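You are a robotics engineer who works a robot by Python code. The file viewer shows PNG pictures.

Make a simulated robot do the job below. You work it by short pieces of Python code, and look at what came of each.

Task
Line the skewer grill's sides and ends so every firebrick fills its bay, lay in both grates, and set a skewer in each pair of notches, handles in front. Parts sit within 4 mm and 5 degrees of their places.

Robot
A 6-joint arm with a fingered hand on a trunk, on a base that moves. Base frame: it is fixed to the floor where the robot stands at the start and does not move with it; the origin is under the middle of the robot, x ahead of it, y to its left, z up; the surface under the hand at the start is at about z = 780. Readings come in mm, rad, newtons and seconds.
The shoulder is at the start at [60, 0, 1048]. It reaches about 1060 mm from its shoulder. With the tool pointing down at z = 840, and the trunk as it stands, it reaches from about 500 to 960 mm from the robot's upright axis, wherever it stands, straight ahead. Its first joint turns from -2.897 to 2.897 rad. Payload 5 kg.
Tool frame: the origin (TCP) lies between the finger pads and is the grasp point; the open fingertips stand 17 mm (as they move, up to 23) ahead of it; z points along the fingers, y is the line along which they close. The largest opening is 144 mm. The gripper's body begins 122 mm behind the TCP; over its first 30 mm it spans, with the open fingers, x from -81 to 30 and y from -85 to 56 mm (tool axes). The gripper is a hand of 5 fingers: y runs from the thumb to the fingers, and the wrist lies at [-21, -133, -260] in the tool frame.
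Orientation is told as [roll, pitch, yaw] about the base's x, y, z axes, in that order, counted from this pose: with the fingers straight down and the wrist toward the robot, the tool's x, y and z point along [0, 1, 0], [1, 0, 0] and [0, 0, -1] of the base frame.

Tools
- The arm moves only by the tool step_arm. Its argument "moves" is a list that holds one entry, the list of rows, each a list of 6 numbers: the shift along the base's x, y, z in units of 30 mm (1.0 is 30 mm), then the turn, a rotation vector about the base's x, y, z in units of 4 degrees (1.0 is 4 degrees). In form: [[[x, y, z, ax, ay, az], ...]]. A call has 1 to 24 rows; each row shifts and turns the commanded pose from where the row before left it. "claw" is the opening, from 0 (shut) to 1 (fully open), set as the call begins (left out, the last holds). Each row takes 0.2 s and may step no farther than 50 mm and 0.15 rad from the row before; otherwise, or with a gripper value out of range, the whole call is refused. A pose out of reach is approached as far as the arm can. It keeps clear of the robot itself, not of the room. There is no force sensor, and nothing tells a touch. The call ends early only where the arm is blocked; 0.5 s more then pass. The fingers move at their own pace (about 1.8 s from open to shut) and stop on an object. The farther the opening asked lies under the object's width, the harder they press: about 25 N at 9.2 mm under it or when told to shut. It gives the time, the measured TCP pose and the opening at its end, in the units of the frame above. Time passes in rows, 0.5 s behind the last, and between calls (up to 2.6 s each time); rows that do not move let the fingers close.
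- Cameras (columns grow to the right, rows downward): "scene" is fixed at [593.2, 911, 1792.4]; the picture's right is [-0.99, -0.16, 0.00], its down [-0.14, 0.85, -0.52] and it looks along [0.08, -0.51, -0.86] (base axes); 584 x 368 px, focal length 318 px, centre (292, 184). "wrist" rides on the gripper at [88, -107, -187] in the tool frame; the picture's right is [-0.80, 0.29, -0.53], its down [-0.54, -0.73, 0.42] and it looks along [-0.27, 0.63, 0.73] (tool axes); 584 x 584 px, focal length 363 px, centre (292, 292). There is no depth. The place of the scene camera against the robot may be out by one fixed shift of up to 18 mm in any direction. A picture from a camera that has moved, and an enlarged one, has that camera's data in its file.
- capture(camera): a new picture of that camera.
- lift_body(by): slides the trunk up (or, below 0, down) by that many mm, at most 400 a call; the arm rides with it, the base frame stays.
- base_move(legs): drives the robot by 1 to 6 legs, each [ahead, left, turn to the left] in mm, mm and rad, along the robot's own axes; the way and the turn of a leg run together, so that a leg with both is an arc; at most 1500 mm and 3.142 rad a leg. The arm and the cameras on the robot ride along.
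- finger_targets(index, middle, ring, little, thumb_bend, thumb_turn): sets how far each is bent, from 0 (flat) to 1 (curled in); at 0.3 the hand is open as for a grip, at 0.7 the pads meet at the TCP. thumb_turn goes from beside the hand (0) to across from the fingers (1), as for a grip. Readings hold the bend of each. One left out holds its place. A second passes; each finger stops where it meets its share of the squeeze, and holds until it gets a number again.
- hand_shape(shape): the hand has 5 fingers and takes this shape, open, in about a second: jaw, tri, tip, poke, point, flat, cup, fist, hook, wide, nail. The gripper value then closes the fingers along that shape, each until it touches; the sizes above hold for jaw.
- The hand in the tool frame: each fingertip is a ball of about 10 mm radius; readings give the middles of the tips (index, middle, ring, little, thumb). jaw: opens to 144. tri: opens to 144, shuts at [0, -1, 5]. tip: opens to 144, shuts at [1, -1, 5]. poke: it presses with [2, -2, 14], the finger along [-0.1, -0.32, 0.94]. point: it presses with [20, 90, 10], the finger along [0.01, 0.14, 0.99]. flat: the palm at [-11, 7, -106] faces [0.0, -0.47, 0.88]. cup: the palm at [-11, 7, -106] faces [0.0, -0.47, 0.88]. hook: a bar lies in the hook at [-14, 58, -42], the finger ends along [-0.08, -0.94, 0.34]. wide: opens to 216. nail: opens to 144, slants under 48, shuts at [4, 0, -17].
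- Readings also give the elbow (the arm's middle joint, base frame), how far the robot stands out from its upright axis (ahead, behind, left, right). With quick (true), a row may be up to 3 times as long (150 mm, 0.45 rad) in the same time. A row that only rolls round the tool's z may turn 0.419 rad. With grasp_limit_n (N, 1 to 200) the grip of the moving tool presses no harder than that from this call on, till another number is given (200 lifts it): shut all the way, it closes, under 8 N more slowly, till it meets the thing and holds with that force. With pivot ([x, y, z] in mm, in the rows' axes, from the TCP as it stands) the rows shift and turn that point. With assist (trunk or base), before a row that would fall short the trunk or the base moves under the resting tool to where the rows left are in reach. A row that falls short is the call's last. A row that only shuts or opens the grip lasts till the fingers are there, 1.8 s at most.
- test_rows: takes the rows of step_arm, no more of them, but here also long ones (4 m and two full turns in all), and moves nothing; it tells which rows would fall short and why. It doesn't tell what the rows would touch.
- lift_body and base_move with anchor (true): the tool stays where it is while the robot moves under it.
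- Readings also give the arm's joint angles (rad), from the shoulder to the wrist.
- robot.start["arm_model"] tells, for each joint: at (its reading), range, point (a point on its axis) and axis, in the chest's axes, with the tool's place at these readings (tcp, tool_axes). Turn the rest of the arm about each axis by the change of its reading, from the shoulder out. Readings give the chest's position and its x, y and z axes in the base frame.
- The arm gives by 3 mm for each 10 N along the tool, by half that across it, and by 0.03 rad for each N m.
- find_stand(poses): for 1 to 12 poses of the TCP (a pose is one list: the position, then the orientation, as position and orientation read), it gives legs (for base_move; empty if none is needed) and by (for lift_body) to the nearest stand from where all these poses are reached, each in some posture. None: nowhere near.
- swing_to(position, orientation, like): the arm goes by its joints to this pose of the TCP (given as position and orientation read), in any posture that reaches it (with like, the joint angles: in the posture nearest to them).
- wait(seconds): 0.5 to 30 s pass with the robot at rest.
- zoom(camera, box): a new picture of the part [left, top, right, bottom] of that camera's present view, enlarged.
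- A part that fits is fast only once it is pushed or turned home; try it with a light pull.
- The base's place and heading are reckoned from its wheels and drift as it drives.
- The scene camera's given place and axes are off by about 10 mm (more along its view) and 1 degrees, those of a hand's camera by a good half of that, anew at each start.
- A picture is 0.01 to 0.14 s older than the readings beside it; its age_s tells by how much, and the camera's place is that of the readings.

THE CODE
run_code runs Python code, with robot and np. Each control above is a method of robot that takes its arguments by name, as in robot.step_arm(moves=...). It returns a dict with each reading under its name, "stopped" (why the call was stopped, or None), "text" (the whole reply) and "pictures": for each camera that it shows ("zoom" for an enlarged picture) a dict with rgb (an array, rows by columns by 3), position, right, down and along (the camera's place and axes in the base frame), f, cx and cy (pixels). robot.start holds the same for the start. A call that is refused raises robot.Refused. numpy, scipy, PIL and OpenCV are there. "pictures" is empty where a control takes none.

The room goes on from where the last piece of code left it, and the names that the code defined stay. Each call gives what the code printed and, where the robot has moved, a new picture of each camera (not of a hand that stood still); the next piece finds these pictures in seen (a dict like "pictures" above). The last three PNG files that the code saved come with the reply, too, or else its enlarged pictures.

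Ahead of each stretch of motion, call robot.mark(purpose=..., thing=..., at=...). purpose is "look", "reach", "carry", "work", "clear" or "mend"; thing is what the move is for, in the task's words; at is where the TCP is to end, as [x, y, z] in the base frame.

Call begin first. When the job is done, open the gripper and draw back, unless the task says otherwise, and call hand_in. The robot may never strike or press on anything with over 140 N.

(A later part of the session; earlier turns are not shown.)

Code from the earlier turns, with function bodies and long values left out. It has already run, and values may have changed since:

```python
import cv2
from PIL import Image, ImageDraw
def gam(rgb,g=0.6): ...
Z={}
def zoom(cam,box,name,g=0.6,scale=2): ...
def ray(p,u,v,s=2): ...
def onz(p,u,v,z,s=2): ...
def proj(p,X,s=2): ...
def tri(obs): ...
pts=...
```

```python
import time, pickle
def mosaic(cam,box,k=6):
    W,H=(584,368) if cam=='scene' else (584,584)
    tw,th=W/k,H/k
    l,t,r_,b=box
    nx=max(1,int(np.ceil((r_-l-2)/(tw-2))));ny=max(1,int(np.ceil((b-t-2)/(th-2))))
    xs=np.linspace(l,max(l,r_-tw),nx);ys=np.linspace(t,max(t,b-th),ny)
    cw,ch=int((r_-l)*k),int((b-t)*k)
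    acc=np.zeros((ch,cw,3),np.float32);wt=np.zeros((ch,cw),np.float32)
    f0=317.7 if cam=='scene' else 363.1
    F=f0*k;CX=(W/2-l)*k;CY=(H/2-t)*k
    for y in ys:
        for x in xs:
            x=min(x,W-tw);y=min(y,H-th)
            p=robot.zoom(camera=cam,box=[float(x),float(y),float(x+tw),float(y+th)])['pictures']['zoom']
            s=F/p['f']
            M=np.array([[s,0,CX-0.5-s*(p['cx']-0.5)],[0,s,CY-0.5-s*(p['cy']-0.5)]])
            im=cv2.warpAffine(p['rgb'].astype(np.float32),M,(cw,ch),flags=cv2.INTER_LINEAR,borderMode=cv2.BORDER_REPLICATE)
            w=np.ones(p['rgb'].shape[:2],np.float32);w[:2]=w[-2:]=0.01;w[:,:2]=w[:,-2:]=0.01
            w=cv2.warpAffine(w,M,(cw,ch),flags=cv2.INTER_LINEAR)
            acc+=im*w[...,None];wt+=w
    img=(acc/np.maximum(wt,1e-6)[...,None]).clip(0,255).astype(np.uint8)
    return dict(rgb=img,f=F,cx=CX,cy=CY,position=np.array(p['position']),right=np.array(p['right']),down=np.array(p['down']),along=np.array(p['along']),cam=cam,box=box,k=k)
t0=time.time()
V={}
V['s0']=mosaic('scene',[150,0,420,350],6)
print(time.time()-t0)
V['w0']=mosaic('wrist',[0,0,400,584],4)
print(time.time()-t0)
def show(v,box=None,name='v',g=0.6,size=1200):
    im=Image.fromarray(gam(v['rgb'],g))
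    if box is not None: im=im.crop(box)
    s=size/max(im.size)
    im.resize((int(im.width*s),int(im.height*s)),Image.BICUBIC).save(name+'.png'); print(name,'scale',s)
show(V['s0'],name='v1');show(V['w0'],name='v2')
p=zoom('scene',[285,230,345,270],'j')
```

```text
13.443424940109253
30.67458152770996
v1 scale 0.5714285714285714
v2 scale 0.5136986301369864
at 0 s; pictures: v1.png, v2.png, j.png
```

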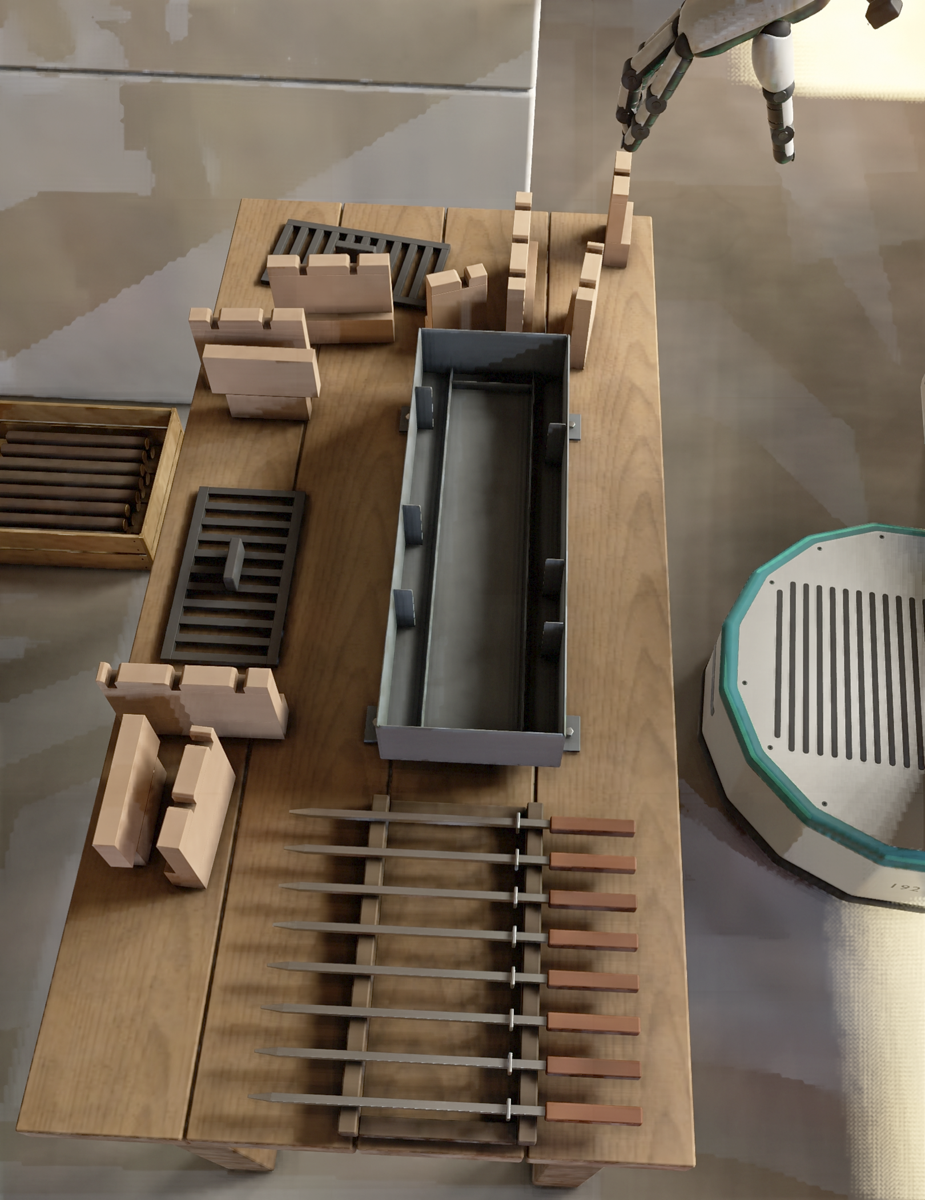

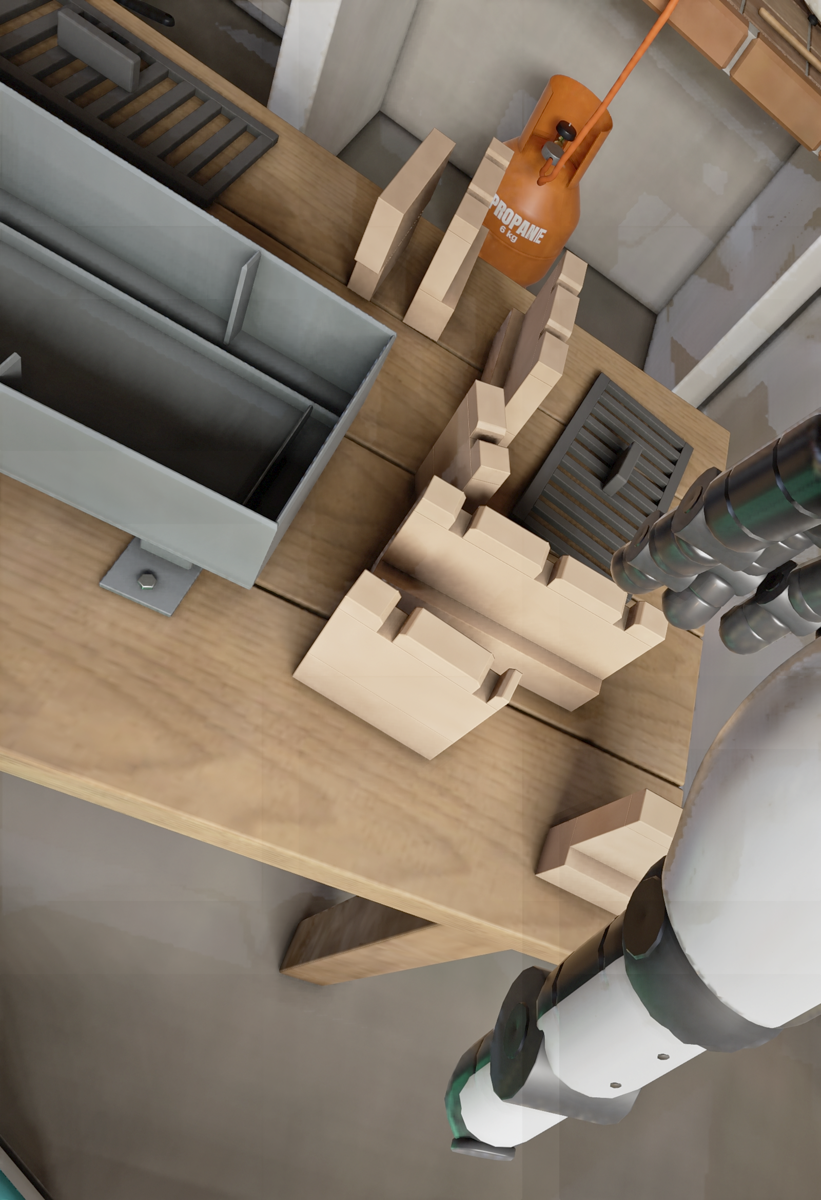

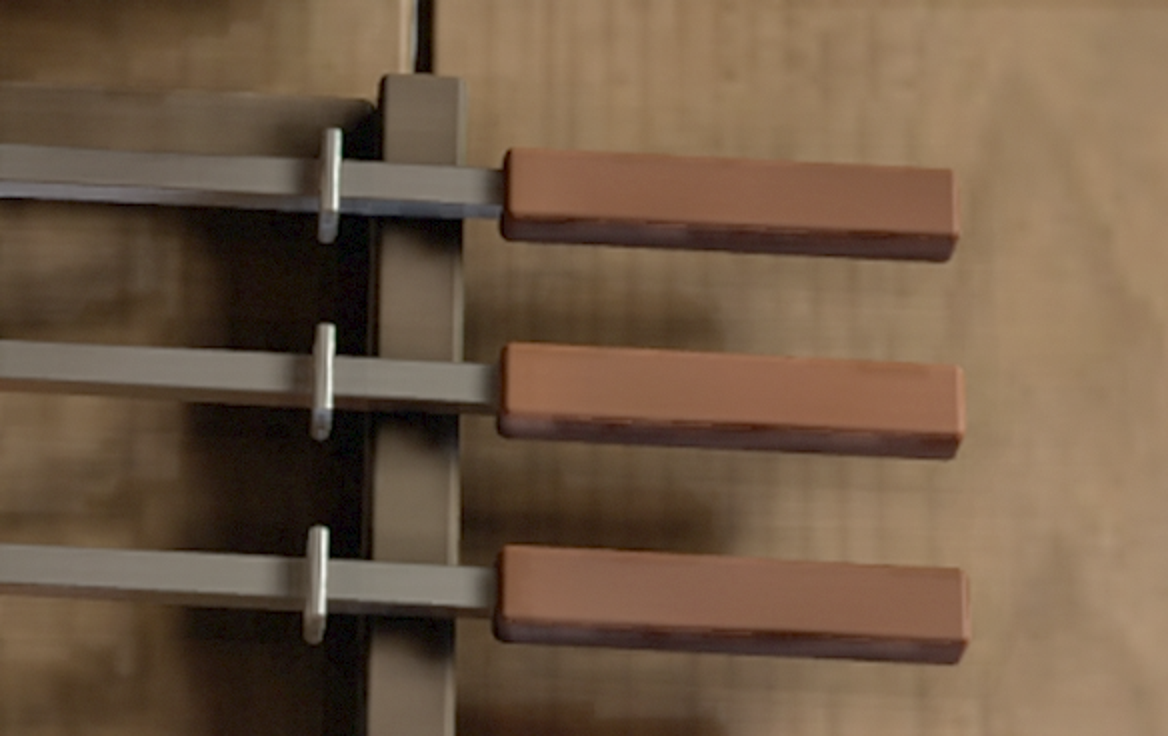

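```python
lib = r'''
import numpy as np, cv2, pickle
from PIL import Image, ImageDraw
from scipy.spatial.transform import Rotation as Rot
from scipy.spatial import ConvexHull
from scipy.optimize import least_squares
R0=np.array([[0,1,0],[1,0,0],[0,0,-1.]]).T
def T_(R=None,t=None):
    T=np.eye(4)
    if R is not None: T[:3,:3]=R
    if t is not None: T[:3,3]=t
    return T
def rv(v): return cv2.Rodrigues(np.asarray(v,float))[0]
def Rz(a): return rv([0,0,a])
def toolT(pos,ori): return T_(Rot.from_euler('xyz',ori).as_matrix()@R0,pos)
def oriOf(T): return Rot.from_matrix(T[:3,:3]@R0.T).as_euler('xyz')
def inv(T): return T_(T[:3,:3].T,-T[:3,:3].T@T[:3,3])
def ap(T,X): return np.asarray(X,float)@T[:3,:3].T+T[:3,3]
def camT(p):
    R=np.stack([p['right'],p['down'],p['along']],1); u,s,vt=np.linalg.svd(R)
    return T_(u@vt,p['position'])
AX=['x','y','z','rx','ry','rz']
def d6(P,k):
    g=[P.get(k+'.'+a,0.) for a in AX]
    return T_(rv(g[3:]),g[:3])
def pose6(P,k):
    g=[P.get(k+'.'+a,0.) for a in AX]
    return T_(Rz(g[5])@rv([g[3],g[4],0]),g[:3])
def setpose(P,k,T):
    R=T[:3,:3]; z=R[:,2]
    a=np.cross([0,0,1],z); s=np.linalg.norm(a)
    Rt=rv(a/s*np.arctan2(s,z[2])) if s>1e-9 else np.eye(3)
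    Q=Rt.T@R; yaw=np.arctan2(Q[1,0],Q[0,0])
    w=Rot.from_matrix(Rz(-yaw)@R).as_rotvec()
    for a,v in zip(AX,list(T[:3,3])+[w[0],w[1],yaw]): P[k+'.'+a]=float(v)
def box(x0,x1,y0,y1,z0,z1): return np.array([[x,y,z] for x in(x0,x1) for y in(y0,y1) for z in(z0,z1)],float)
BE=[(0,1),(2,3),(4,5),(6,7),(0,2),(1,3),(4,6),(5,7),(0,4),(1,5),(2,6),(3,7)]
def boxe(b): return [[b[i],b[j]] for i,j in BE]
NN={'B1':1,'B2':2,'B3':3,'B4':1,'B5':2,'B6':2,'B7':3,'B8':2}
def g_brick(P,n):
    L=P[n+'.L']/2;H,T,T2,H2,w,d,c,ch=[P[k] for k in('H','T','T2','H2','nw','nd','nc','nch')]
    w=w/2
    ns=[P[n+'.n%d'%i] for i in range(NN[n])]
    prof=[(-L,H)]
    for v in ns: prof+=[(v-w-c,H),(v-w,H-ch),(v-w,H-d),(v+w,H-d),(v+w,H-ch),(v+w+c,H)]
    prof+=[(L,H)]
    E=[]
    for a,b in zip(prof[:-1],prof[1:]):
        for u in(0,T): E.append([(u,)+a,(u,)+b])
    for a in prof: E.append([(0,)+a,(T,)+a])
    for v in(-L,L):
        E+=[[(0,v,0),(0,v,H)],[(T,v,H2),(T,v,H)],[(T,v,H2),(T2,v,H2)],[(T2,v,0),(T2,v,H2)],[(0,v,0),(T2,v,0)]]
    for u,z in((0,0),(T2,0),(T2,H2),(T,H2)): E.append([(u,-L,z),(u,L,z)])
    parts=[box(0,T,-L,L,0,H-d),box(0,T2,-L,L,0,H2)]
    for i in range(len(ns)+1):
        pr=([(-L,H-d),(-L,H)] if i==0 else prof[6*i-2:6*i+1])+([(L,H),(L,H-d)] if i==len(ns) else prof[6*i+1:6*i+4])
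        parts.append(np.array([(u,)+a for a in pr for u in(0,T)],float))
    return parts,np.array(E,float)
def g_end(P,n):
    L,l,H,h,T=P['eL']/2,P['el']/2,P['eH'],P['eh'],P['eT']/2
    prof=[(-l,0),(-l,h),(-L,h),(-L,H),(L,H),(L,h),(l,h),(l,0)]
    E=[]
    for a,b in zip(prof,prof[1:]+prof[:1]):
        for u in(-T,T): E.append([(u,)+a,(u,)+b])
        E.append([(-T,)+a,(T,)+a])
    return [box(-T,T,-l,l,0,h),box(-T,T,-L,L,h,H)],np.array(E,float)
def g_grill(P,n):
    W,L,t,zf,zr,zb=[P[k] for k in('gW','gL','gt','gzf','gzr','gzb')];W/=2;L/=2
    cw,rt,rh,ew,dt,dd,dz=[P[k] for k in('cw','rt','rh','ew','dt','dd','dz')]
    parts=[box(-W-t,W+t,-L-t,L+t,zb,zf),box(W,W+t,-L-t,L+t,zb,zr),box(-W-t,-W,-L-t,L+t,zb,zr),box(-W,W,L,L+t,zb,zr),box(-W,W,-L-t,-L,zb,zr)]
    E=boxe(box(-W-t,W+t,-L-t,L+t,zb,zr))+boxe(box(-W,W,-L,L,zf,zr))
    for s in(1,-1):
        b=box(s*(W-cw-rt),s*(W-cw),-L,L,zf,zf+rh);parts.append(b);E+=boxe(b)[4:8]
        b=box(-W+cw+rt,W-cw-rt,s*(L-ew-rt),s*(L-ew),zf,zf+rh);parts.append(b);E+=boxe(b)[8:]
        for i in range(3):
            y=P['d%s%d'%('f' if s>0 else 'n',i)]
            b=box(s*(W-dd),s*W,y-dt/2,y+dt/2,zf,dz);parts.append(b);E+=boxe(b)
    return parts,np.array(E,float)
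def g_grate(P,n):
    W,L,h,hl,ht,hh=[P[k] for k in('rW','rL','rH','rhl','rht','rhh')]
    a=box(-W/2,W/2,-L/2,L/2,0,h);b=box(-ht/2,ht/2,-hl/2,hl/2,h,hh)
    return [a,b],np.array(boxe(a)+[e for i,e in enumerate(boxe(b)) if i not in(4,6,8,10)],float)
def g_skewer(P,n):
    hl,hw,hh,bw,bh,bl,c0,ct,cw=[P[k] for k in('shl','shw','shh','sbw','sbh','sbl','sc0','sct','scw')]
    a=box(-hl,0,-hw/2,hw/2,-hh/2,hh/2);b=box(0,bl,-bw/2,bw/2,-bh/2,bh/2);c=box(c0,c0+ct,-cw/2,cw/2,-P['sch']/2,P['sch']/2)
    return [a,b,c],np.array(boxe(a)+boxe(b)[8:]+boxe(c)[:8],float)
def geom(P,n):
    return {'B':g_brick,'E':g_end,'F':g_grill,'G':g_grate,'S':g_skewer}[n[0]](P,n)
'''
open('lib.py','w').write(lib); exec(lib)
HE0=inv(toolT(robot.start['position'],robot.start['orientation']))@camT(robot.start['pictures']['wrist'])
print(HE0.round(3).tolist())
P=dict(H=110,T=20,T2=33,H2=35,nw=11,nd=18,nc=3,nch=4,eL=126,el=95,eH=100,eh=40,eT=20,gW=172,gL=540,gt=3,gzf=25,gzr=100,gzb=22,cw=36,rt=3,rh=12,ew=24,dt=3,dd=20,dz=100,
 df0=-180,df1=0,df2=110,dn0=-140,dn1=60,dn2=140)
init={'B1':(600,-320,180,85),'B2':(612,-135,0,110),'B3':(735,-175,180,170),'B4':(775,-120,-110,85),'B5':(930,-170,90,160),'B6':(990,-10,-90,135),'B7':(950,520,-90,165),'B8':(900,630,0,115),'E1':(985,55,90,0),'E2':(1000,630,0,0),'F':(720,250,0,0)}
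for n,(x,y,a,L) in init.items():
    P[n+'@0.x']=x;P[n+'@0.y']=y;P[n+'@0.rz']=np.radians(a);P[n+'@0.z']=0
    if L: P[n+'.L']=L
P['tz']=780
def bp(n,end,what):
    def f(P):
        v=end*P[n+'.L']/2
        return {'bb':(0,v,0),'bl':(P['T2'],v,0),'lo':(P['T2'],v,P['H2']),'li':(P['T'],v,P['H2']),'tb':(0,v,P['H']),'tf':(P['T'],v,P['H'])}[what]
    return n,f
def ep(n,su,sv,what):
    return n,lambda P:{'t':(su*P['eT']/2,sv*P['eL']/2,P['eH']),'s':(su*P['eT']/2,sv*P['eL']/2,P['eh']),'b':(su*P['eT']/2,sv*P['el']/2,0)}[what]
def gp(sx,sy,what):
    return 'F',lambda P:{'r':(sx*(P['gW']/2+P['gt']),sy*(P['gL']/2+P['gt']),P['gzr']),'b':(sx*(P['gW']/2+P['gt']),sy*(P['gL']/2+P['gt']),P['gzb']),'f':(sx*P['gW']/2,sy*P['gL']/2,P['gzf'])}[what]
def dp(k,inner,top,dy=0):
    s=1 if k[1]=='f' else -1
    return 'F',lambda P:(s*(P['gW']/2-inner*P['dd']),P[k]+dy*P['dt']/2,P['dz'] if top else P['gzf'])
OB=[]
def add(n,im,L):
    for e,w,u,v in L: OB.append((im,u,v)+bp(n,e,w))
add('B1','e',[(-1,'bb',793,393),(-1,'bl',861,397),(-1,'lo',870,332),(-1,'tb',821,184),(-1,'tf',866,187),(1,'tb',832,61),(1,'tf',876,63),(1,'lo',882,208)])
add('B1','g',[(-1,'bl',637,1048),(-1,'lo',706,1025),(-1,'li',722,983),(-1,'tf',885,921),(-1,'tb',901,846)])
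add('B2','e',[(1,'bb',737,693),(1,'tb',762,492),(1,'tf',714,489),(-1,'tb',796,326),(-1,'tf',749,323)])
add('B2','g',[(1,'bb',62,580),(1,'tb',188,387),(1,'tf',234,326),(-1,'bb',388,778),(-1,'tb',577,640),(-1,'tf',606,573)])
add('B3','e',[(-1,'tb',517,461),(-1,'tf',564,463),(1,'tb',541,178),(1,'tf',587,180),(1,'lo',604,323)])
add('B3','g',[(-1,'tb',398,102),(-1,'tf',370,153),(1,'tf',943,492),(1,'li',794,589),(1,'lo',788,622),(1,'bl',723,662)])
add('B4','d',[(1,'tb',925,272),(1,'tf',908,235),(-1,'tb',1097,231),(-1,'tf',1082,198)])
add('B4','f',[(1,'tb',503,651),(1,'tf',563,671),(-1,'tb',510,838),(-1,'tf',577,855)])
add('B5','d',[(-1,'tb',423,172),(-1,'tf',420,208),(1,'tb',796,167),(1,'tf',798,198),(1,'li',806,349),(1,'lo',809,369),(1,'bl',809,438)])
add('B5','f',[(-1,'tf',701,367),(-1,'tb',747,397),(1,'tf',641,612),(1,'tb',691,640)])
add('B6','d',[(1,'tf',186,335),(1,'tb',180,372),(-1,'tf',533,336),(-1,'tb',534,372)])
add('B6','f',[(1,'tb',541,121),(1,'tf',585,152),(-1,'tb',457,288),(-1,'tf',508,319),(-1,'bb',342,522),(-1,'bl',416,567),(-1,'lo',454,495),(-1,'li',429,479)])
add('B7','c',[(1,'tf',256,73),(1,'tb',245,123),(-1,'tf',714,91),(-1,'tb',705,142),(-1,'bb',751,281),(-1,'lo',749,159),(-1,'bl',762,206)])
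add('B8','c',[(-1,'tf',498,243),(-1,'tb',556,250),(1,'tf',407,568),(1,'tb',468,574),(1,'bb',540,683),(-1,'bb',619,380),(1,'lo',425,640),(1,'bl',449,673)])
for n,im,L in [('E1','d',[(1,-1,'t',223,486),(-1,-1,'t',231,446),(1,1,'t',560,499),(-1,1,'t',566,461),(1,-1,'s',251,596),(1,1,'s',579,609),(1,-1,'b',312,668),(1,1,'b',551,680)]),
 ('E1','f',[(1,1,'t',290,252),(-1,1,'t',344,288),(1,-1,'t',412,101),(-1,-1,'t',458,134),(1,1,'s',237,386),(-1,1,'s',290,419),(1,1,'b',222,447),(-1,1,'b',271,478)]),
 ('E2','c',[(1,-1,'t',317,214),(-1,-1,'t',374,216),(1,1,'t',236,564),(-1,1,'t',295,568),(1,1,'s',283,624),(-1,1,'s',342,627),(-1,-1,'s',415,289),(-1,1,'b',381,619),(-1,-1,'b',433,372)])]:
    for a,b,w,u,v in L: OB.append((im,u,v)+ep(n,a,b,w))
for im,a,b,w,u,v in [('a',1,-1,'r',411,103),('a',-1,-1,'r',842,123),('b',1,1,'r',287,556),('b',-1,1,'r',829,581),('b',1,1,'b',300,650),('b',-1,1,'b',815,674),('a',1,-1,'f',422,231),('h',1,-1,'r',941,497),('h',-1,-1,'r',657,950),('h',-1,-1,'b',594,1104)]:
    OB.append((im,u,v)+gp(a,b,w))
for im,k,i,t,dy,u,v in [('a','df0',0,1,-1,400,271),('a','df0',1,1,-1,446,272),('a','df0',0,0,1,406,393),('a','df0',1,0,1,452,394),('a','df1',0,1,-1,364,611),('a','df1',1,1,-1,414,613),('a','df1',0,0,1,371,724),('a','df1',1,0,1,420,724),('b','df2',0,1,-1,338,165),('b','df2',1,1,-1,391,167),('b','df2',0,0,1,348,271),('b','df2',1,0,1,400,272),('a','dn0',1,1,-1,782,376),('a','dn0',0,1,-1,830,378),('b','dn1',1,1,-1,775,77),('b','dn1',0,1,-1,826,80),('b','dn2',1,1,-1,772,258),('b','dn2',0,1,-1,825,261),('h','df0',0,1,0,613,303),('h','df0',1,1,0,580,345),('h','df0',1,0,0,537,526),('h','df0',0,0,-1,573,488),('h','dn0',1,1,0,40,545)]:
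    OB.append((im,u,v)+dp(k,i,t,dy))
CT={'s':camT(robot.start['pictures']['scene']),'w':camT(robot.start['pictures']['wrist'])}
free=[k for k in P if not k.endswith('.z') and k not in('nw','nd','nc','nch','cw','rt','rh','ew','gt','dt')]+['sc.'+a for a in AX]+['he.'+a for a in AX]
PRI={'tz':(780,8)}
for a in AX[:3]: PRI['sc.'+a]=(0,14);PRI['he.'+a]=(0,4)
for a in AX[3:]: PRI['sc.'+a]=(0,0.015);PRI['he.'+a]=(0,0.008)
def res0(x):
    Q=dict(P);Q.update(zip(free,x));r=[]
    C={'s':inv(CT['s']@d6(Q,'sc')),'w':inv(CT['w']@d6(Q,'he'))}
    for im,u,v,n,f in OB:
        X=ap(pose6(Q,n+'@0'),f(Q));X[2]+=Q['tz']
        c=ap(C['s' if im in 'abcde' else 'w'],X);p=Z[im]
        r+=[(2*(c[0]/c[2]*p['f']+p['cx'])-u)/2,(2*(c[1]/c[2]*p['f']+p['cy'])-v)/2]
    return np.array(r+[(Q[k]-m)/s for k,(m,s) in PRI.items()])
sol=least_squares(res0,[P.get(k,0.) for k in free],x_scale='jac')
P.update(zip(free,map(float,sol.x)))
cov=np.linalg.inv(sol.jac.T@sol.jac)
for k,s in zip(free,np.sqrt(np.diag(cov))):
    f=180/np.pi if '.r' in k else 1
    print('%s=%.2f(%.2f)'%(k,P[k]*f,s*f),end='  ')
r=sol.fun[:2*len(OB)].reshape(-1,2)*2
print('\nrms',r.std())
for o,e in zip(OB,r):
    if np.abs(e).max()>4: print(o[:4],e)
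```

```text
[[-0.795, -0.544, -0.267, 86.876], [0.285, -0.725, 0.627, -105.974], [-0.535, 0.422, 0.732, -187.413], [0.0, 0.0, 0.0, 1.0]]
H=113.17(1.21)  T=19.68(0.27)  T2=31.64(0.42)  H2=38.34(0.58)  eL=125.93(1.36)  el=94.80(1.22)  eH=98.82(1.11)  eh=40.56(0.70)  eT=19.74(0.37)  gW=169.08(1.80)  gL=505.77(5.30)  gzf=32.34(0.70)  gzr=101.86(1.24)  gzb=28.08(1.09)  dd=18.45(0.33)  dz=99.49(1.20)  df0=-165.10(1.77)  df1=0.95(0.58)  df2=105.59(1.20)  dn0=-119.87(1.34)  dn1=60.40(0.95)  dn2=135.42(1.54)  B1@0.x=588.77(4.76)  B1@0.y=-309.35(5.26)  B1@0.rz=181.73(0.53)  B1.L=85.65(1.34)  B2@0.x=590.92(4.39)  B2@0.y=-121.91(4.29)  B2@0.rz=-2.02(0.42)  B2.L=100.14(1.10)  B3@0.x=700.57(5.04)  B3@0.y=-161.79(4.68)  B3@0.rz=184.50(0.40)  B3.L=175.11(1.88)  B4@0.x=751.88(5.31)  B4@0.y=-78.53(4.58)  B4@0.rz=-63.20(0.56)  B4.L=69.87(0.90)  B5@0.x=914.05(6.57)  B5@0.y=-96.01(5.20)  B5@0.rz=101.31(0.43)  B5.L=145.27(1.61)  B6@0.x=982.92(7.12)  B6@0.y=28.46(5.39)  B6@0.rz=-80.41(0.43)  B6.L=129.79(1.48)  B7@0.x=917.10(7.26)  B7@0.y=494.99(7.16)  B7@0.rz=-83.35(0.44)  B7.L=159.46(1.76)  B8@0.x=875.08(7.25)  B8@0.y=591.30(7.78)  B8@0.rz=1.98(0.44)  B8.L=115.30(1.30)  E1@0.x=961.05(6.94)  E1@0.y=62.60(5.32)  E1@0.rz=96.29(0.42)  E2@0.x=949.79(7.77)  E2@0.y=589.30(7.96)  E2@0.rz=6.30(0.43)  F@0.x=673.34(4.99)  F@0.y=239.44(4.91)  F@0.rz=6.13(0.37)  tz=786.98(5.43)  sc.x=10.22(7.68)  sc.y=8.21(6.47)  sc.z=-11.09(10.78)  sc.rx=-0.43(0.10)  sc.ry=1.03(0.20)  sc.rz=-0.16(0.32)  he.x=-0.17(3.85)  he.y=0.69(3.81)  he.z=2.45(3.68)  he.rx=0.26(0.21)  he.ry=0.13(0.19)  he.rz=0.32(0.27)  
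rms 1.1581981174079945
('d', 534, 372, 'B6') [-5.1  0.8]
('f', 508, 319, 'B6') [-0.3  4.4]
at 0 s; pictures: none, as the robot has not moved
```

```python
lib2 = r'''
def camW(P,v):
    if v['cam']=='scene': return v['T']@d6(P,'sc')
    return toolW(P,v)@HE0@d6(P,'he')
def stT(P,s):
    c=ST[s]
    return T_(None,c)@d6(P,'st%d'%s)@T_(None,-np.array(c))
def toolW(P,v):
    return stT(P,v['st'])@v['T']@HE0i@d6(P,'v'+v['name'])
def objW(P,key,v=None):
    n,tag=key.split('@')
    if tag[0]=='h': return toolW(P,v)@T_(R0.T)@pose6(P,key)
    T=pose6(P,key)
    if tag[0]=='g': return objW(P,'F@0')@T
    T[2,3]+=P['tz']; return T
def pj(v,C,X):
    c=ap(inv(C),X); z=np.maximum(c[...,2],1e-3)
    return np.stack([c[...,0]/z*v['f']+v['cx'],c[...,1]/z*v['f']+v['cy']],-1)
def vray(P,v,u,w):
    C=camW(P,v);d=C[:3,:3]@np.array([(u-v['cx'])/v['f'],(w-v['cy'])/v['f'],1]);return C[:3,3],d/np.linalg.norm(d)
def hulls(P,v):
    H=[]
    for key in v['objs']:
        T=objW(P,key,v)
        for pt in geom(P,key.split('@')[0])[0]:
            e=ConvexHull(ap(T,pt)).equations; H.append(np.unique(e.round(6),axis=0))
    return H
def visible(H,o,X,eps=0.15):
    D=X-o; vis=np.ones(len(X),bool)
    for e in H:
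        a=D@e[:,:3].T; b=-(e[:,:3]@o+e[:,3]+eps)
        with np.errstate(divide='ignore',invalid='ignore'): t=b/a
        t0=np.where(a<0,t,-np.inf).max(1); t1=np.where(a>0,t,np.inf).min(1)
        vis&=~((t0<t1)&(t0<1)&(t1>0))
    return vis
def samples(P,v,keys=None,step=10,hide=True):
    C=camW(P,v);H=hulls(P,v);h,w=v['rgb'].shape[:2];out={}
    for key in (keys or v['objs']):
        if key not in v['objs']: continue
        E=ap(objW(P,key,v),geom(P,key.split('@')[0])[1]);I=[];Tt=[]
        dist=np.linalg.norm(E.mean(1)-C[:3,3],axis=1)
        e2=pj(v,C,E);ln=np.minimum(np.linalg.norm(e2[:,1]-e2[:,0],axis=1),1.5*np.linalg.norm(E[:,1]-E[:,0],axis=1)*v['f']/dist)
        for i,l in enumerate(ln):
            n=int(l//step)
            if n>=1: I+=[i]*n;Tt+=list((np.arange(n)+.5)/n)
        if not I: continue
        I=np.array(I);Tt=np.array(Tt);X=E[I,0]+(E[I,1]-E[I,0])*Tt[:,None]
        q=pj(v,C,X);ok=(ap(inv(C),X)[:,2]>30)&(q[:,0]>8)&(q[:,0]<w-8)&(q[:,1]>8)&(q[:,1]<h-8)
        ok[ok]=visible(H,C[:3,3],X[ok])
        if hide and v.get('mask') is not None:
            ok[ok]=~v['mask'][q[ok,1].astype(int),q[ok,0].astype(int)]
        d=pj(v,C,X+(E[I,1]-E[I,0])*1e-3)-q;d/=np.linalg.norm(d,axis=1)[:,None]+1e-12
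        if ok.any(): out[key]=(I[ok],Tt[ok],q[ok],d[ok])
    return out
def measure(P,v,R=8,keys=None,step=10,thr=1.2):
    if 'fl' not in v: v['fl']=cv2.GaussianBlur((255*(v['rgb']/255.)**0.65).astype(np.float32),(0,0),0.9)
    S=samples(P,v,None,step);M=[]
    allq=np.concatenate([s[2] for s in S.values()]);alld=np.concatenate([s[3] for s in S.values()])
    for key,(I,Tt,q,d) in S.items():
        if keys and key not in keys: continue
        n=np.stack([-d[:,1],d[:,0]],1);s=np.arange(-R-2,R+2.01,0.5);a=np.linspace(-step*.45,step*.45,5)
        G=q[:,None,None]+n[:,None,None]*s[None,None,:,None]+d[:,None,None]*a[None,:,None,None]-0.5
        G=G.reshape(len(q),-1,2).astype(np.float32)
        pr=cv2.remap(v['fl'],G[...,0],G[...,1],cv2.INTER_LINEAR,borderMode=cv2.BORDER_REPLICATE).reshape(len(q),5,len(s),3).mean(1)
        g=np.linalg.norm(pr[:,2:]-pr[:,:-2],axis=2)/1.732;s=s[1:-1]
        pk=(g[:,1:-1]>=g[:,:-2])&(g[:,1:-1]>g[:,2:])&(g[:,1:-1]>thr)
        sc=pk*g[:,1:-1]**0.7*np.exp(-0.5*(s[1:-1]/(0.6*R))**2)
        j=sc.argmax(1)+1;r=np.arange(len(q));ok=sc.max(1)>0
        g0,g1,g2=g[r,j-1],g[r,j],g[r,j+1];off=s[j]+0.25*(g0-g2)/np.minimum(g0-2*g1+g2,-1e-6)
        dq=allq[None]-q[:,None];dn=np.abs((dq*n[:,None]).sum(2));dt=np.abs((dq*d[:,None]).sum(2))
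        par=np.abs(d@alld.T)>0.95
        amb=(par&(dt<step*.6)&(dn>0.6)&(dn<4.0)).any(1)
        w=np.minimum(1,g1/4)*np.where(amb,0.3,1)
        if ok.any(): M.append((key,I[ok],Tt[ok],(q+n*off[:,None])[ok],n[ok],w[ok]))
    v['M']=M; return M
def vres(P,v,GC,weighted=True):
    C=camW(P,v);r=[]
    for key,I,Tt,m,n,w in v['M']:
        nm=key.split('@')[0]
        if nm not in GC: GC[nm]=geom(P,nm)[1]
        E=GC[nm];X=ap(objW(P,key,v),E[I,0]+(E[I,1]-E[I,0])*Tt[:,None])
        e=((pj(v,C,X)-m)*n).sum(1)
        r.append(e*w if weighted else e)
    return np.concatenate(r) if r else np.zeros(0)
class Rec(dict):
    def __getitem__(s,k): s.used.add(k); return dict.__getitem__(s,k)
    def get(s,k,d=None): s.used.add(k); return dict.get(s,k,d)
def prior(k):
    if k in PRI: return PRI[k]
    if k[0]=='v' and '.' in k: return (0,0.002) if '.r' in k else (0,0.5)
    return None
def solve(P,views,free,it=4,c=1.0,sig=2.5,extra=None,damp=None):
    free=list(dict.fromkeys(free));ix={k:i for i,k in enumerate(free)};use=[]
    for k in free: P.setdefault(k,0.)
    for v in views:
        Q=Rec(P);Q.used=set();vres(Q,v,{});use.append([k for k in free if k in Q.used])
    ang=lambda k:k.split('.')[-1] in('rx','ry','rz')
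    x0={k:P[k] for k in free}
    for _ in range(it):
        A=np.zeros((len(free),)*2);b=np.zeros(len(free))
        for v,ks in zip(views,use):
            GC={};r=vres(P,v,GC)
            if not len(r) or not ks: continue
            J=np.zeros((len(r),len(ks)))
            for j,k in enumerate(ks):
                h=1e-5 if ang(k) else 1e-2;Q=dict(P);Q[k]+=h
                J[:,j]=(vres(Q,v,GC if k.split('.')[-1] in AX else {})-r)/h
            w=1/(1+(r/c)**2)/sig**2;ii=[ix[k] for k in ks]
            A[np.ix_(ii,ii)]+=J.T@(J*w[:,None]);b[ii]+=J.T@(w*r)
        if extra:
            r=extra(P);J=np.zeros((len(r),len(free)))
            for j,k in enumerate(free):
                h=1e-5 if ang(k) else 1e-2;Q=dict(P);Q[k]+=h;J[:,j]=(extra(Q)-r)/h
            A+=J.T@J;b+=J.T@r
        for k,i in ix.items():
            m,s=prior(k) or (x0[k],0.05 if ang(k) else 8)
            A[i,i]+=1/s**2;b[i]+=(P[k]-m)/s**2
        dx=-np.linalg.solve(A,b)
        for k,i in ix.items(): P[k]+=float(dx[i])
    return dict(zip(free,np.sqrt(np.diag(np.linalg.inv(A)))))
def fit(P,views,free,Rs=(10,6,4,3),keys=None,extra=None,it=3):
    for R in Rs:
        for v in views: measure(P,v,R,keys)
        sd=solve(P,views,free,it=it,c=max(0.7,R/4),extra=extra)
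    return sd
def report(P,sd,views=()):
    print('  '.join('%s=%.2f(%.2f)'%(k,P[k]*f,s*f) for k,s in sd.items() for f in [180/np.pi if k.split('.')[-1] in('rx','ry','rz') else 1]))
    for v in views:
        r=vres(P,v,{},False);i=0;o=[]
        for m in v['M']:
            e=np.abs(r[i:i+len(m[1])]);i+=len(e);o.append('%s n%d med%.2f'%(m[0],len(e),np.median(e)))
        print(' ',v['name'],'; '.join(o))
def overlay(P,v,name,box=None,keys=None,size=1200,g=0.6,pad=40):
    S=samples(P,v,None,5)
    h,w=v['rgb'].shape[:2]
    if box is None:
        if keys:
            q=np.concatenate([S[k][2] for k in keys if k in S]);box=[max(0,q[:,0].min()-pad),max(0,q[:,1].min()-pad),min(w,q[:,0].max()+pad),min(h,q[:,1].max()+pad)]
        else: box=[0,0,w,h]
    box=[int(b) for b in box]
    im=Image.fromarray((255*(v['rgb']/255.)**g).astype(np.uint8)).crop(box);s=size/max(im.size)
    im=im.resize((int(im.width*s),int(im.height*s)),Image.BICUBIC);D=ImageDraw.Draw(im)
    for k,(I,Tt,q,d) in S.items():
        for a in (q-box[:2])*s: D.point(tuple(a-.5),fill=(0,255,0)); D.point((a[0]+.5,a[1]-.5),fill=(0,120,0))
    im.save(name+'.png');print(name,'box',box,'scale %.3f'%s)
def K6(k,ax=AX): return [k+'.'+a for a in ax]
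XYR=['x','y','rz']
'''
open('lib2.py','w').write(lib2); exec(lib2)
HE0i=inv(HE0); ST={0:[0,0,780]}
def zray(n,u,w):
    p=Z[n];C=(CT['s']@d6(P,'sc')) if p['position'][2]>1700 else CT['w']@d6(P,'he')
    d=C[:3,:3]@np.array([(u/2-p['cx'])/p['f'],(w/2-p['cy'])/p['f'],1]);return C[:3,3],d
def onloc(key,n,u,w,axis,val):
    o,d=zray(n,u,w);T=inv(objW(P,key));o=ap(T,o);d=T[:3,:3]@d;return o+d*(val-o[axis])/d[axis]
for key,n,uu,L in [('B3@0','g',P['T'],[(431,232),(464,251),(636,349),(665,366),(821,456),(847,471)]),('B2@0','g',0,[(261,474),(297,497),(488,621),(522,641)]),
  ('B4@0','d',0,[(1017,277),(1040,270)]),('B5@0','d',P['T'],[(522,234),(543,234),(674,232),(697,232)]),('B6@0','d',0,[(250,399),(272,399),(408,400),(431,400)]),
  ('B7@0','c',0,[(274,143),(298,144),(447,150),(472,151),(617,156),(643,157)])]:
    print(key,[onloc(key,n,u,w,0,uu)[1:].tolist().__repr__()[:0]+str(onloc(key,n,u,w,0,uu)[1:]) for u,w in L])
print('B1',onloc('B1@0','e',848,121,2,P['H']),'B8',onloc('B8@0','c',520,285,2,P['H']),onloc('B8@0','c',474,448,2,P['H']))
def zon(n,u,w,z):
    o,d=zray(n,u,w);return o+d*(z+P['tz']-o[2])/d[2]
print('G1',[zon('d',u,w,8) for u,w in[(486,62),(983,139),(402,249)]],[zon('f',u,w,8) for u,w in[(779,632),(978,799),(586,930)]])
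s=1/0.5714285
def son(u,w,z):
    o,d=vray(P,V['s0'],u*s,w*s);return o+d*(z+P['tz']-o[2])/d[2]
for k in('s0','w0'): V[k].update(name=k,T=camT(V[k]),st=0)
print('G2',[son(u,w,8) for u,w in[(199,486),(305,490),(279,664),(161,659)]])
print('table',[son(u,w,0) for u,w in[(241,199),(651,215),(695,1166),(17,1131)]])
print('skew',[son(u,w,45) for u,w in[(550,823),(634,826),(290,811),(546,1111),(641,1115),(249,1097)]])
print('rack',[son(u,w,40) for u,w in[(381,795),(535,803),(348,1133),(527,1143)]])
```

```text
B3@0 ['[-64.6  99.2]', '[-55.1  99.2]', '[-4.1 99.8]', '[ 5.  99.7]', '[55.4 99.9]', '[64.2 99.9]']
B2@0 ['[27.1 99.8]', '[17.9 99.8]', '[-33.3  99.4]', '[-42.3 100.1]']
B4@0 ['[-2.3 99.1]', '[-11.7 100.1]']
B5@0 ['[-35.3  99.5]', '[-27.1  99.3]', '[24.1 99.1]', '[33.  98.9]']
B6@0 ['[41.7 99.8]', '[33.4 99.8]', '[-17.6  99.4]', '[-26.3  99.5]']
B7@0 ['[73.5 98.8]', '[65.1 98.7]', '[12.9 98.7]', '[ 4.2 98.7]', '[-46.7  99.4]', '[-55.8  99.4]']
B1 [  9.3   1.3 113.2] B8 [  8.7 -43.1 113.2] [  8.9  15.5 113.2]
G1 [array([1023.5, -274.8,  795. ]), array([ 795.7, -263. ,  795. ]), array([1029.6, -151.6,  795. ])] [array([1028.1, -153.2,  795. ]), array([1020.4, -274.2,  795. ]), array([ 806. , -140.5,  795. ])]
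G2 [array([1012.7,  192.7,  795. ]), array([890.9, 178.2, 795. ]), array([863.6, 406.4, 795. ]), array([986.7, 420.4, 795. ])]
table [array([1102.8, -314. ,  787. ]), array([ 531.4, -380. ,  787. ]), array([404. , 813.7, 787. ]), array([971.6, 874.8, 787. ])]
skew [array([562.1, 549.8, 832. ]), array([484.2, 540.3, 832. ]), array([804.1, 576.6, 832. ]), array([534.9, 796.6, 832. ]), array([457.7, 787.6, 832. ]), array([777. , 823.6, 832. ])]
rack [array([724.1, 545.5, 827. ]), array([578.5, 530.3, 827. ]), array([691.7, 837.1, 827. ]), array([547. , 822.1, 827. ])]
at 0 s; pictures: none, as the robot has not moved
```

```python
P.update(nw=9,nd=14,nc=2.5,nch=3.5,H=113.3)
for n,ns in {'B1':[1.3],'B2':[-37.8,22.5],'B3':[-59.8,0.3,59.9],'B4':[-7],'B5':[-31.2,28.6],'B6':[-22,37.6],'B7':[-51.2,8.6,69.2],'B8':[-43.5,16]}.items():
    for i,x in enumerate(ns): P[n+'.n%d'%i]=x
P.update(rW=123,rL=228,rH=8,rhl=58,rht=9,rhh=38,cw=34.5,rt=2,rh=10,ew=23,dt=2.5,gt=2.5)
P.update({'G1@0.x':914,'G1@0.y':-207.5,'G1@0.rz':np.radians(87),'G2@0.x':938.5,'G2@0.y':299.3,'G2@0.rz':np.radians(6.7)})
BR=['B%d'%i for i in range(1,9)]
state={n:n+'@0' for n in BR+['E1','E2','F','G1','G2']}
for k in('s0','w0'): V[k]['objs']=list(state.values())
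def polymask(v,polys):
    m=np.zeros(v['rgb'].shape[:2],np.uint8)
    for pl in polys: cv2.fillPoly(m,[((np.array(pl,float)-v['box'][:2])*v['k']).astype(np.int32)],1)
    return m>0
V['w0']['mask']=polymask(V['w0'],[[(294,275),(345,225),(420,178),(584,178),(584,584),(210,584),(215,520),(300,430),(335,345),(340,312),(318,305)]])
shape=['H','T','T2','H2','nw','nd','nc','nch','eL','el','eH','eh','eT','gW','gL','gt','gzf','gzr','gzb','cw','rt','rh','ew','dt','dd','dz','df0','df1','df2','dn0','dn1','dn2','rW','rL','rH','rhl','rht','rhh']+[n+'.L' for n in BR]+[n+'.n%d'%i for n in BR for i in range(NN[n])]
poses=sum([K6(k,XYR) for k in state.values()],[])
cal=K6('sc')+K6('he')+['tz']
t0=time.time()
sd=fit(P,[V['s0'],V['w0']],shape+poses+cal,Rs=(6,5,4,3,3))
print(time.time()-t0)
report(P,sd,[V['s0'],V['w0']])
overlay(P,V['s0'],'v1',box=[300,250,1150,850]);overlay(P,V['s0'],'v2',box=[130,780,1050,1600]);overlay(P,V['w0'],'v3',box=[0,0,1400,1500])
```

```text
18.219476222991943
H=113.52(0.58)  T=19.92(0.14)  T2=31.96(0.20)  H2=38.93(0.33)  nw=9.46(0.18)  nd=14.20(0.29)  nc=2.94(0.16)  nch=3.04(0.24)  eL=126.23(0.78)  el=95.30(0.88)  eH=99.20(0.59)  eh=40.80(0.73)  eT=19.97(0.21)  gW=170.60(0.80)  gL=508.17(2.29)  gt=1.05(0.18)  gzf=33.39(0.46)  gzr=103.29(0.67)  gzb=26.34(0.60)  cw=34.67(0.26)  rt=2.61(0.20)  rh=8.76(0.22)  ew=23.33(0.35)  dt=2.89(0.21)  dd=19.59(0.27)  dz=99.29(0.79)  df0=-165.99(0.80)  df1=0.67(1.41)  df2=103.34(1.08)  dn0=-120.75(0.68)  dn1=58.60(1.04)  dn2=134.13(1.13)  rW=123.43(0.64)  rL=228.25(1.11)  rH=7.35(0.38)  rhl=59.09(0.81)  rht=8.26(0.47)  rhh=39.44(0.47)  B1.L=86.27(1.83)  B2.L=100.12(0.51)  B3.L=175.18(0.85)  B4.L=69.56(0.67)  B5.L=145.08(0.96)  B6.L=130.15(0.84)  B7.L=159.89(1.04)  B8.L=115.19(0.92)  B1.n0=0.87(1.51)  B2.n0=-37.63(0.25)  B2.n1=22.28(0.23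)  B3.n0=-60.25(0.36)  B3.n1=-0.24(0.24)  B3.n2=59.79(0.41)  B4.n0=-7.43(0.39)  B5.n0=-30.53(0.65)  B5.n1=29.71(0.60)  B6.n0=-23.08(0.55)  B6.n1=37.08(0.60)  B7.n0=-52.36(0.60)  B7.n1=7.76(0.59)  B7.n2=67.80(0.66)  B8.n0=-44.25(0.65)  B8.n1=15.75(0.62)  B1@0.x=589.76(2.55)  B1@0.y=-309.91(2.75)  B1@0.rz=181.83(0.44)  B2@0.x=591.37(2.17)  B2@0.y=-122.38(2.18)  B2@0.rz=-2.10(0.29)  B3@0.x=701.26(2.16)  B3@0.y=-162.70(2.20)  B3@0.rz=184.74(0.25)  B4@0.x=752.55(2.05)  B4@0.y=-79.63(2.05)  B4@0.rz=-62.99(0.41)  B5@0.x=915.20(2.25)  B5@0.y=-96.88(2.22)  B5@0.rz=101.10(0.26)  B6@0.x=983.93(2.28)  B6@0.y=27.15(2.21)  B6@0.rz=-80.48(0.26)  B7@0.x=916.88(2.73)  B7@0.y=494.56(2.79)  B7@0.rz=-83.20(0.35)  B8@0.x=873.81(2.92)  B8@0.y=590.58(3.06)  B8@0.rz=1.69(0.36)  E1@0.x=961.58(2.22)  E1@0.y=61.36(2.16)  E1@0.rz=96.24(0.27)  E2@0.x=949.19(3.01)  E2@0.y=588.36(3.12)  E2@0.rz=6.14(0.36)  F@0.x=672.98(2.05)  F@0.y=238.77(2.07)  F@0.rz=6.22(0.23)  G1@0.x=912.97(2.46)  G1@0.y=-209.99(2.46)  G1@0.rz=86.99(0.31)  G2@0.x=938.67(2.34)  G2@0.y=298.80(2.35)  G2@0.rz=6.07(0.28)  sc.x=14.39(4.22)  sc.y=6.53(3.39)  sc.z=-11.85(5.36)  sc.rx=-0.43(0.07)  sc.ry=0.85(0.14)  sc.rz=-0.22(0.20)  he.x=-0.69(2.78)  he.y=0.46(2.67)  he.z=2.66(3.09)  he.rx=0.31(0.13)  he.ry=0.35(0.11)  he.rz=0.31(0.17)  tz=787.82(3.95)
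  s0 B1@0 n79 med0.42; B2@0 n86 med0.34; B3@0 n122 med0.41; B4@0 n57 med0.51; B5@0 n138 med0.39; B6@0 n86 med0.39; B7@0 n154 med0.23; B8@0 n127 med0.34; E1@0 n91 med0.24; E2@0 n98 med0.49; F@0 n1111 med0.51; G1@0 n76 med0.75; G2@0 n169 med0.44
  w0 B1@0 n90 med0.34; B2@0 n224 med0.28; B3@0 n343 med0.25; B4@0 n103 med0.44; B5@0 n177 med0.28; B6@0 n164 med0.28; E1@0 n123 med0.21; F@0 n840 med0.58; G1@0 n140 med0.79; G2@0 n162 med0.24
v1 box [300, 250, 1150, 850] scale 1.412
v2 box [130, 780, 1050, 1600] scale 1.304
v3 box [0, 0, 1400, 1500] scale 0.800
at 0 s; pictures: v1.png, v2.png, v3.png
```

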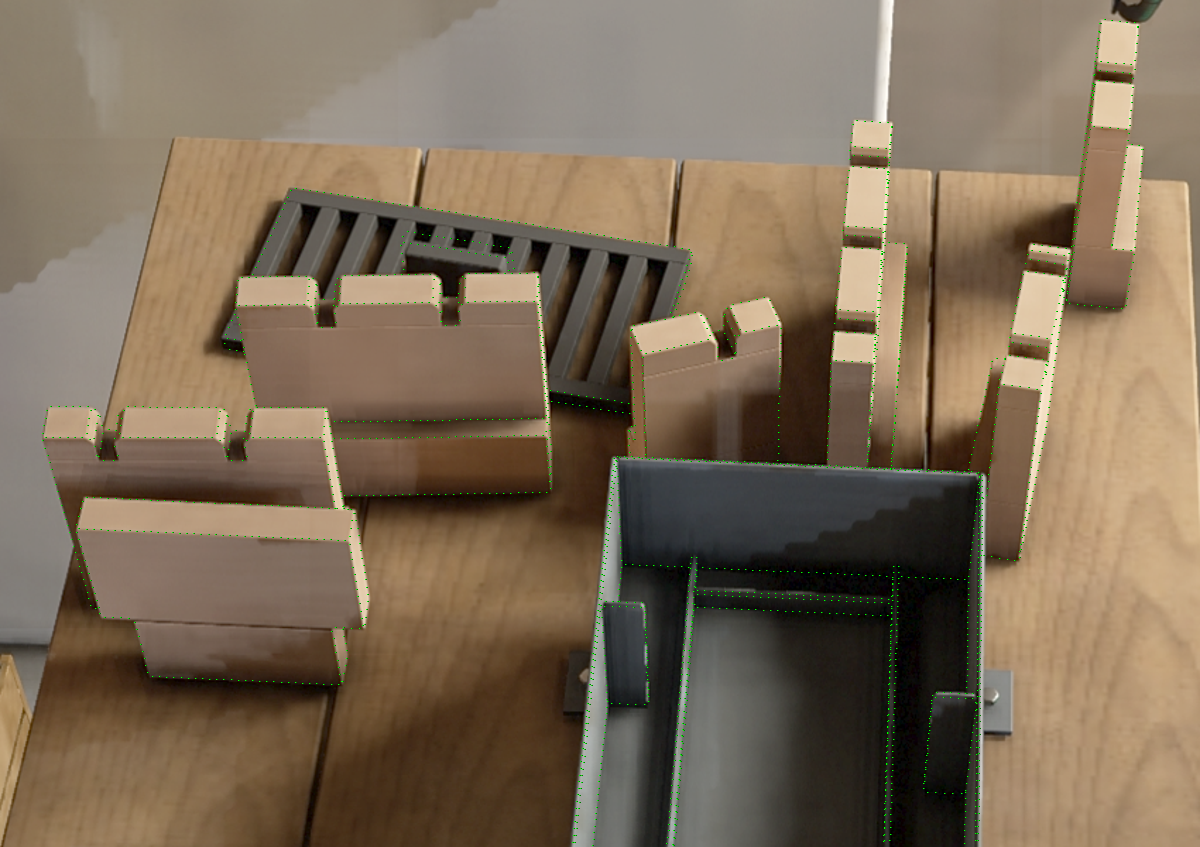

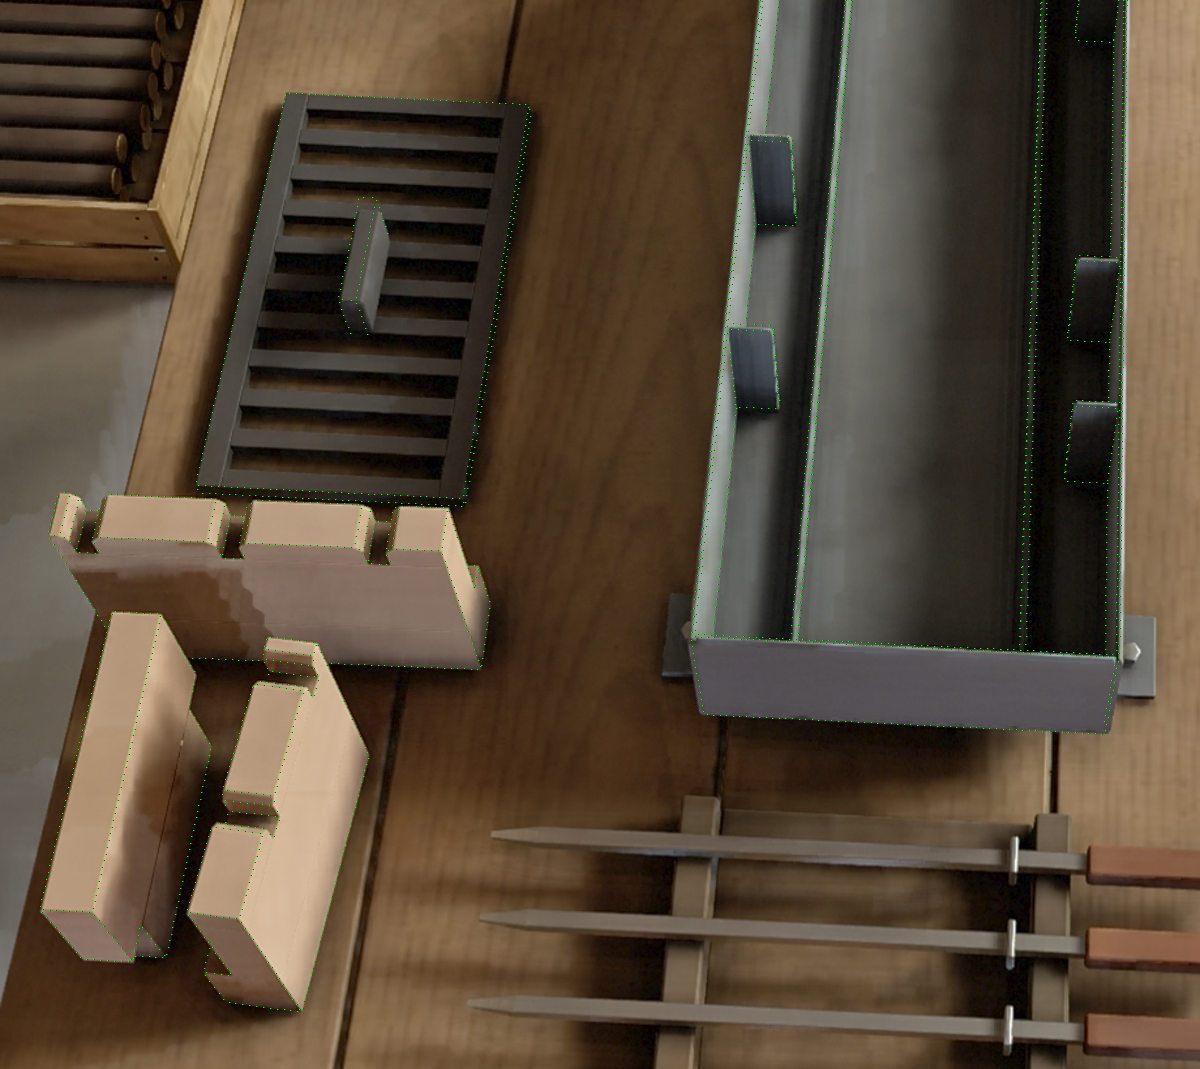

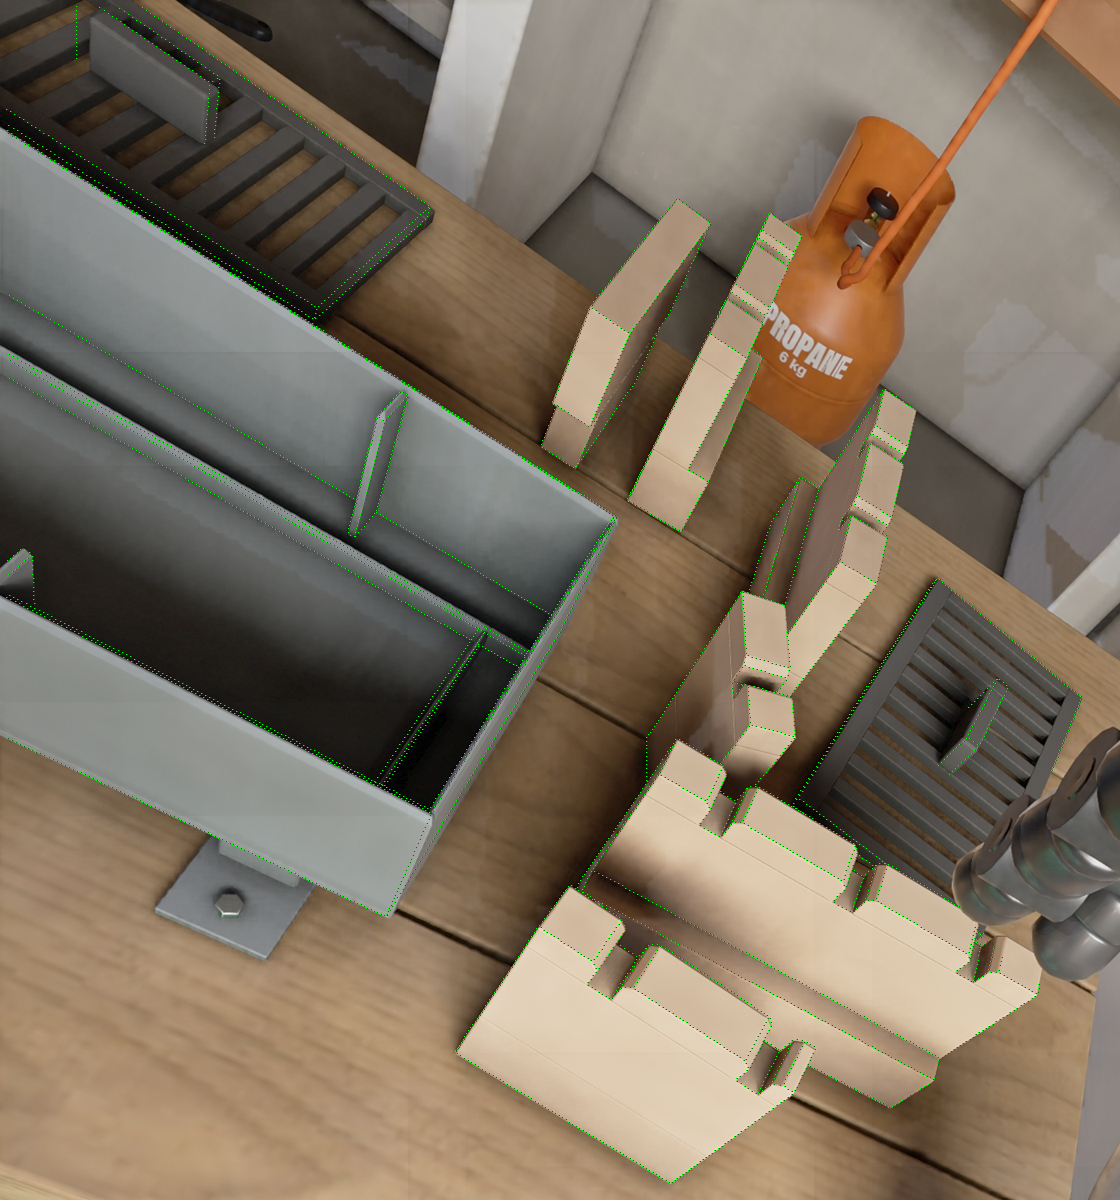

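```python
p=zoom('wrist',[90,100,150,180],'k',g=0.6,scale=2)
p=zoom('wrist',[150,140,220,220],'l',g=0.6,scale=2)
p=zoom('wrist',[100,210,190,300],'m',g=0.5,scale=2)
```

```text
at 0 s; pictures: k.png, l.png, m.png
```

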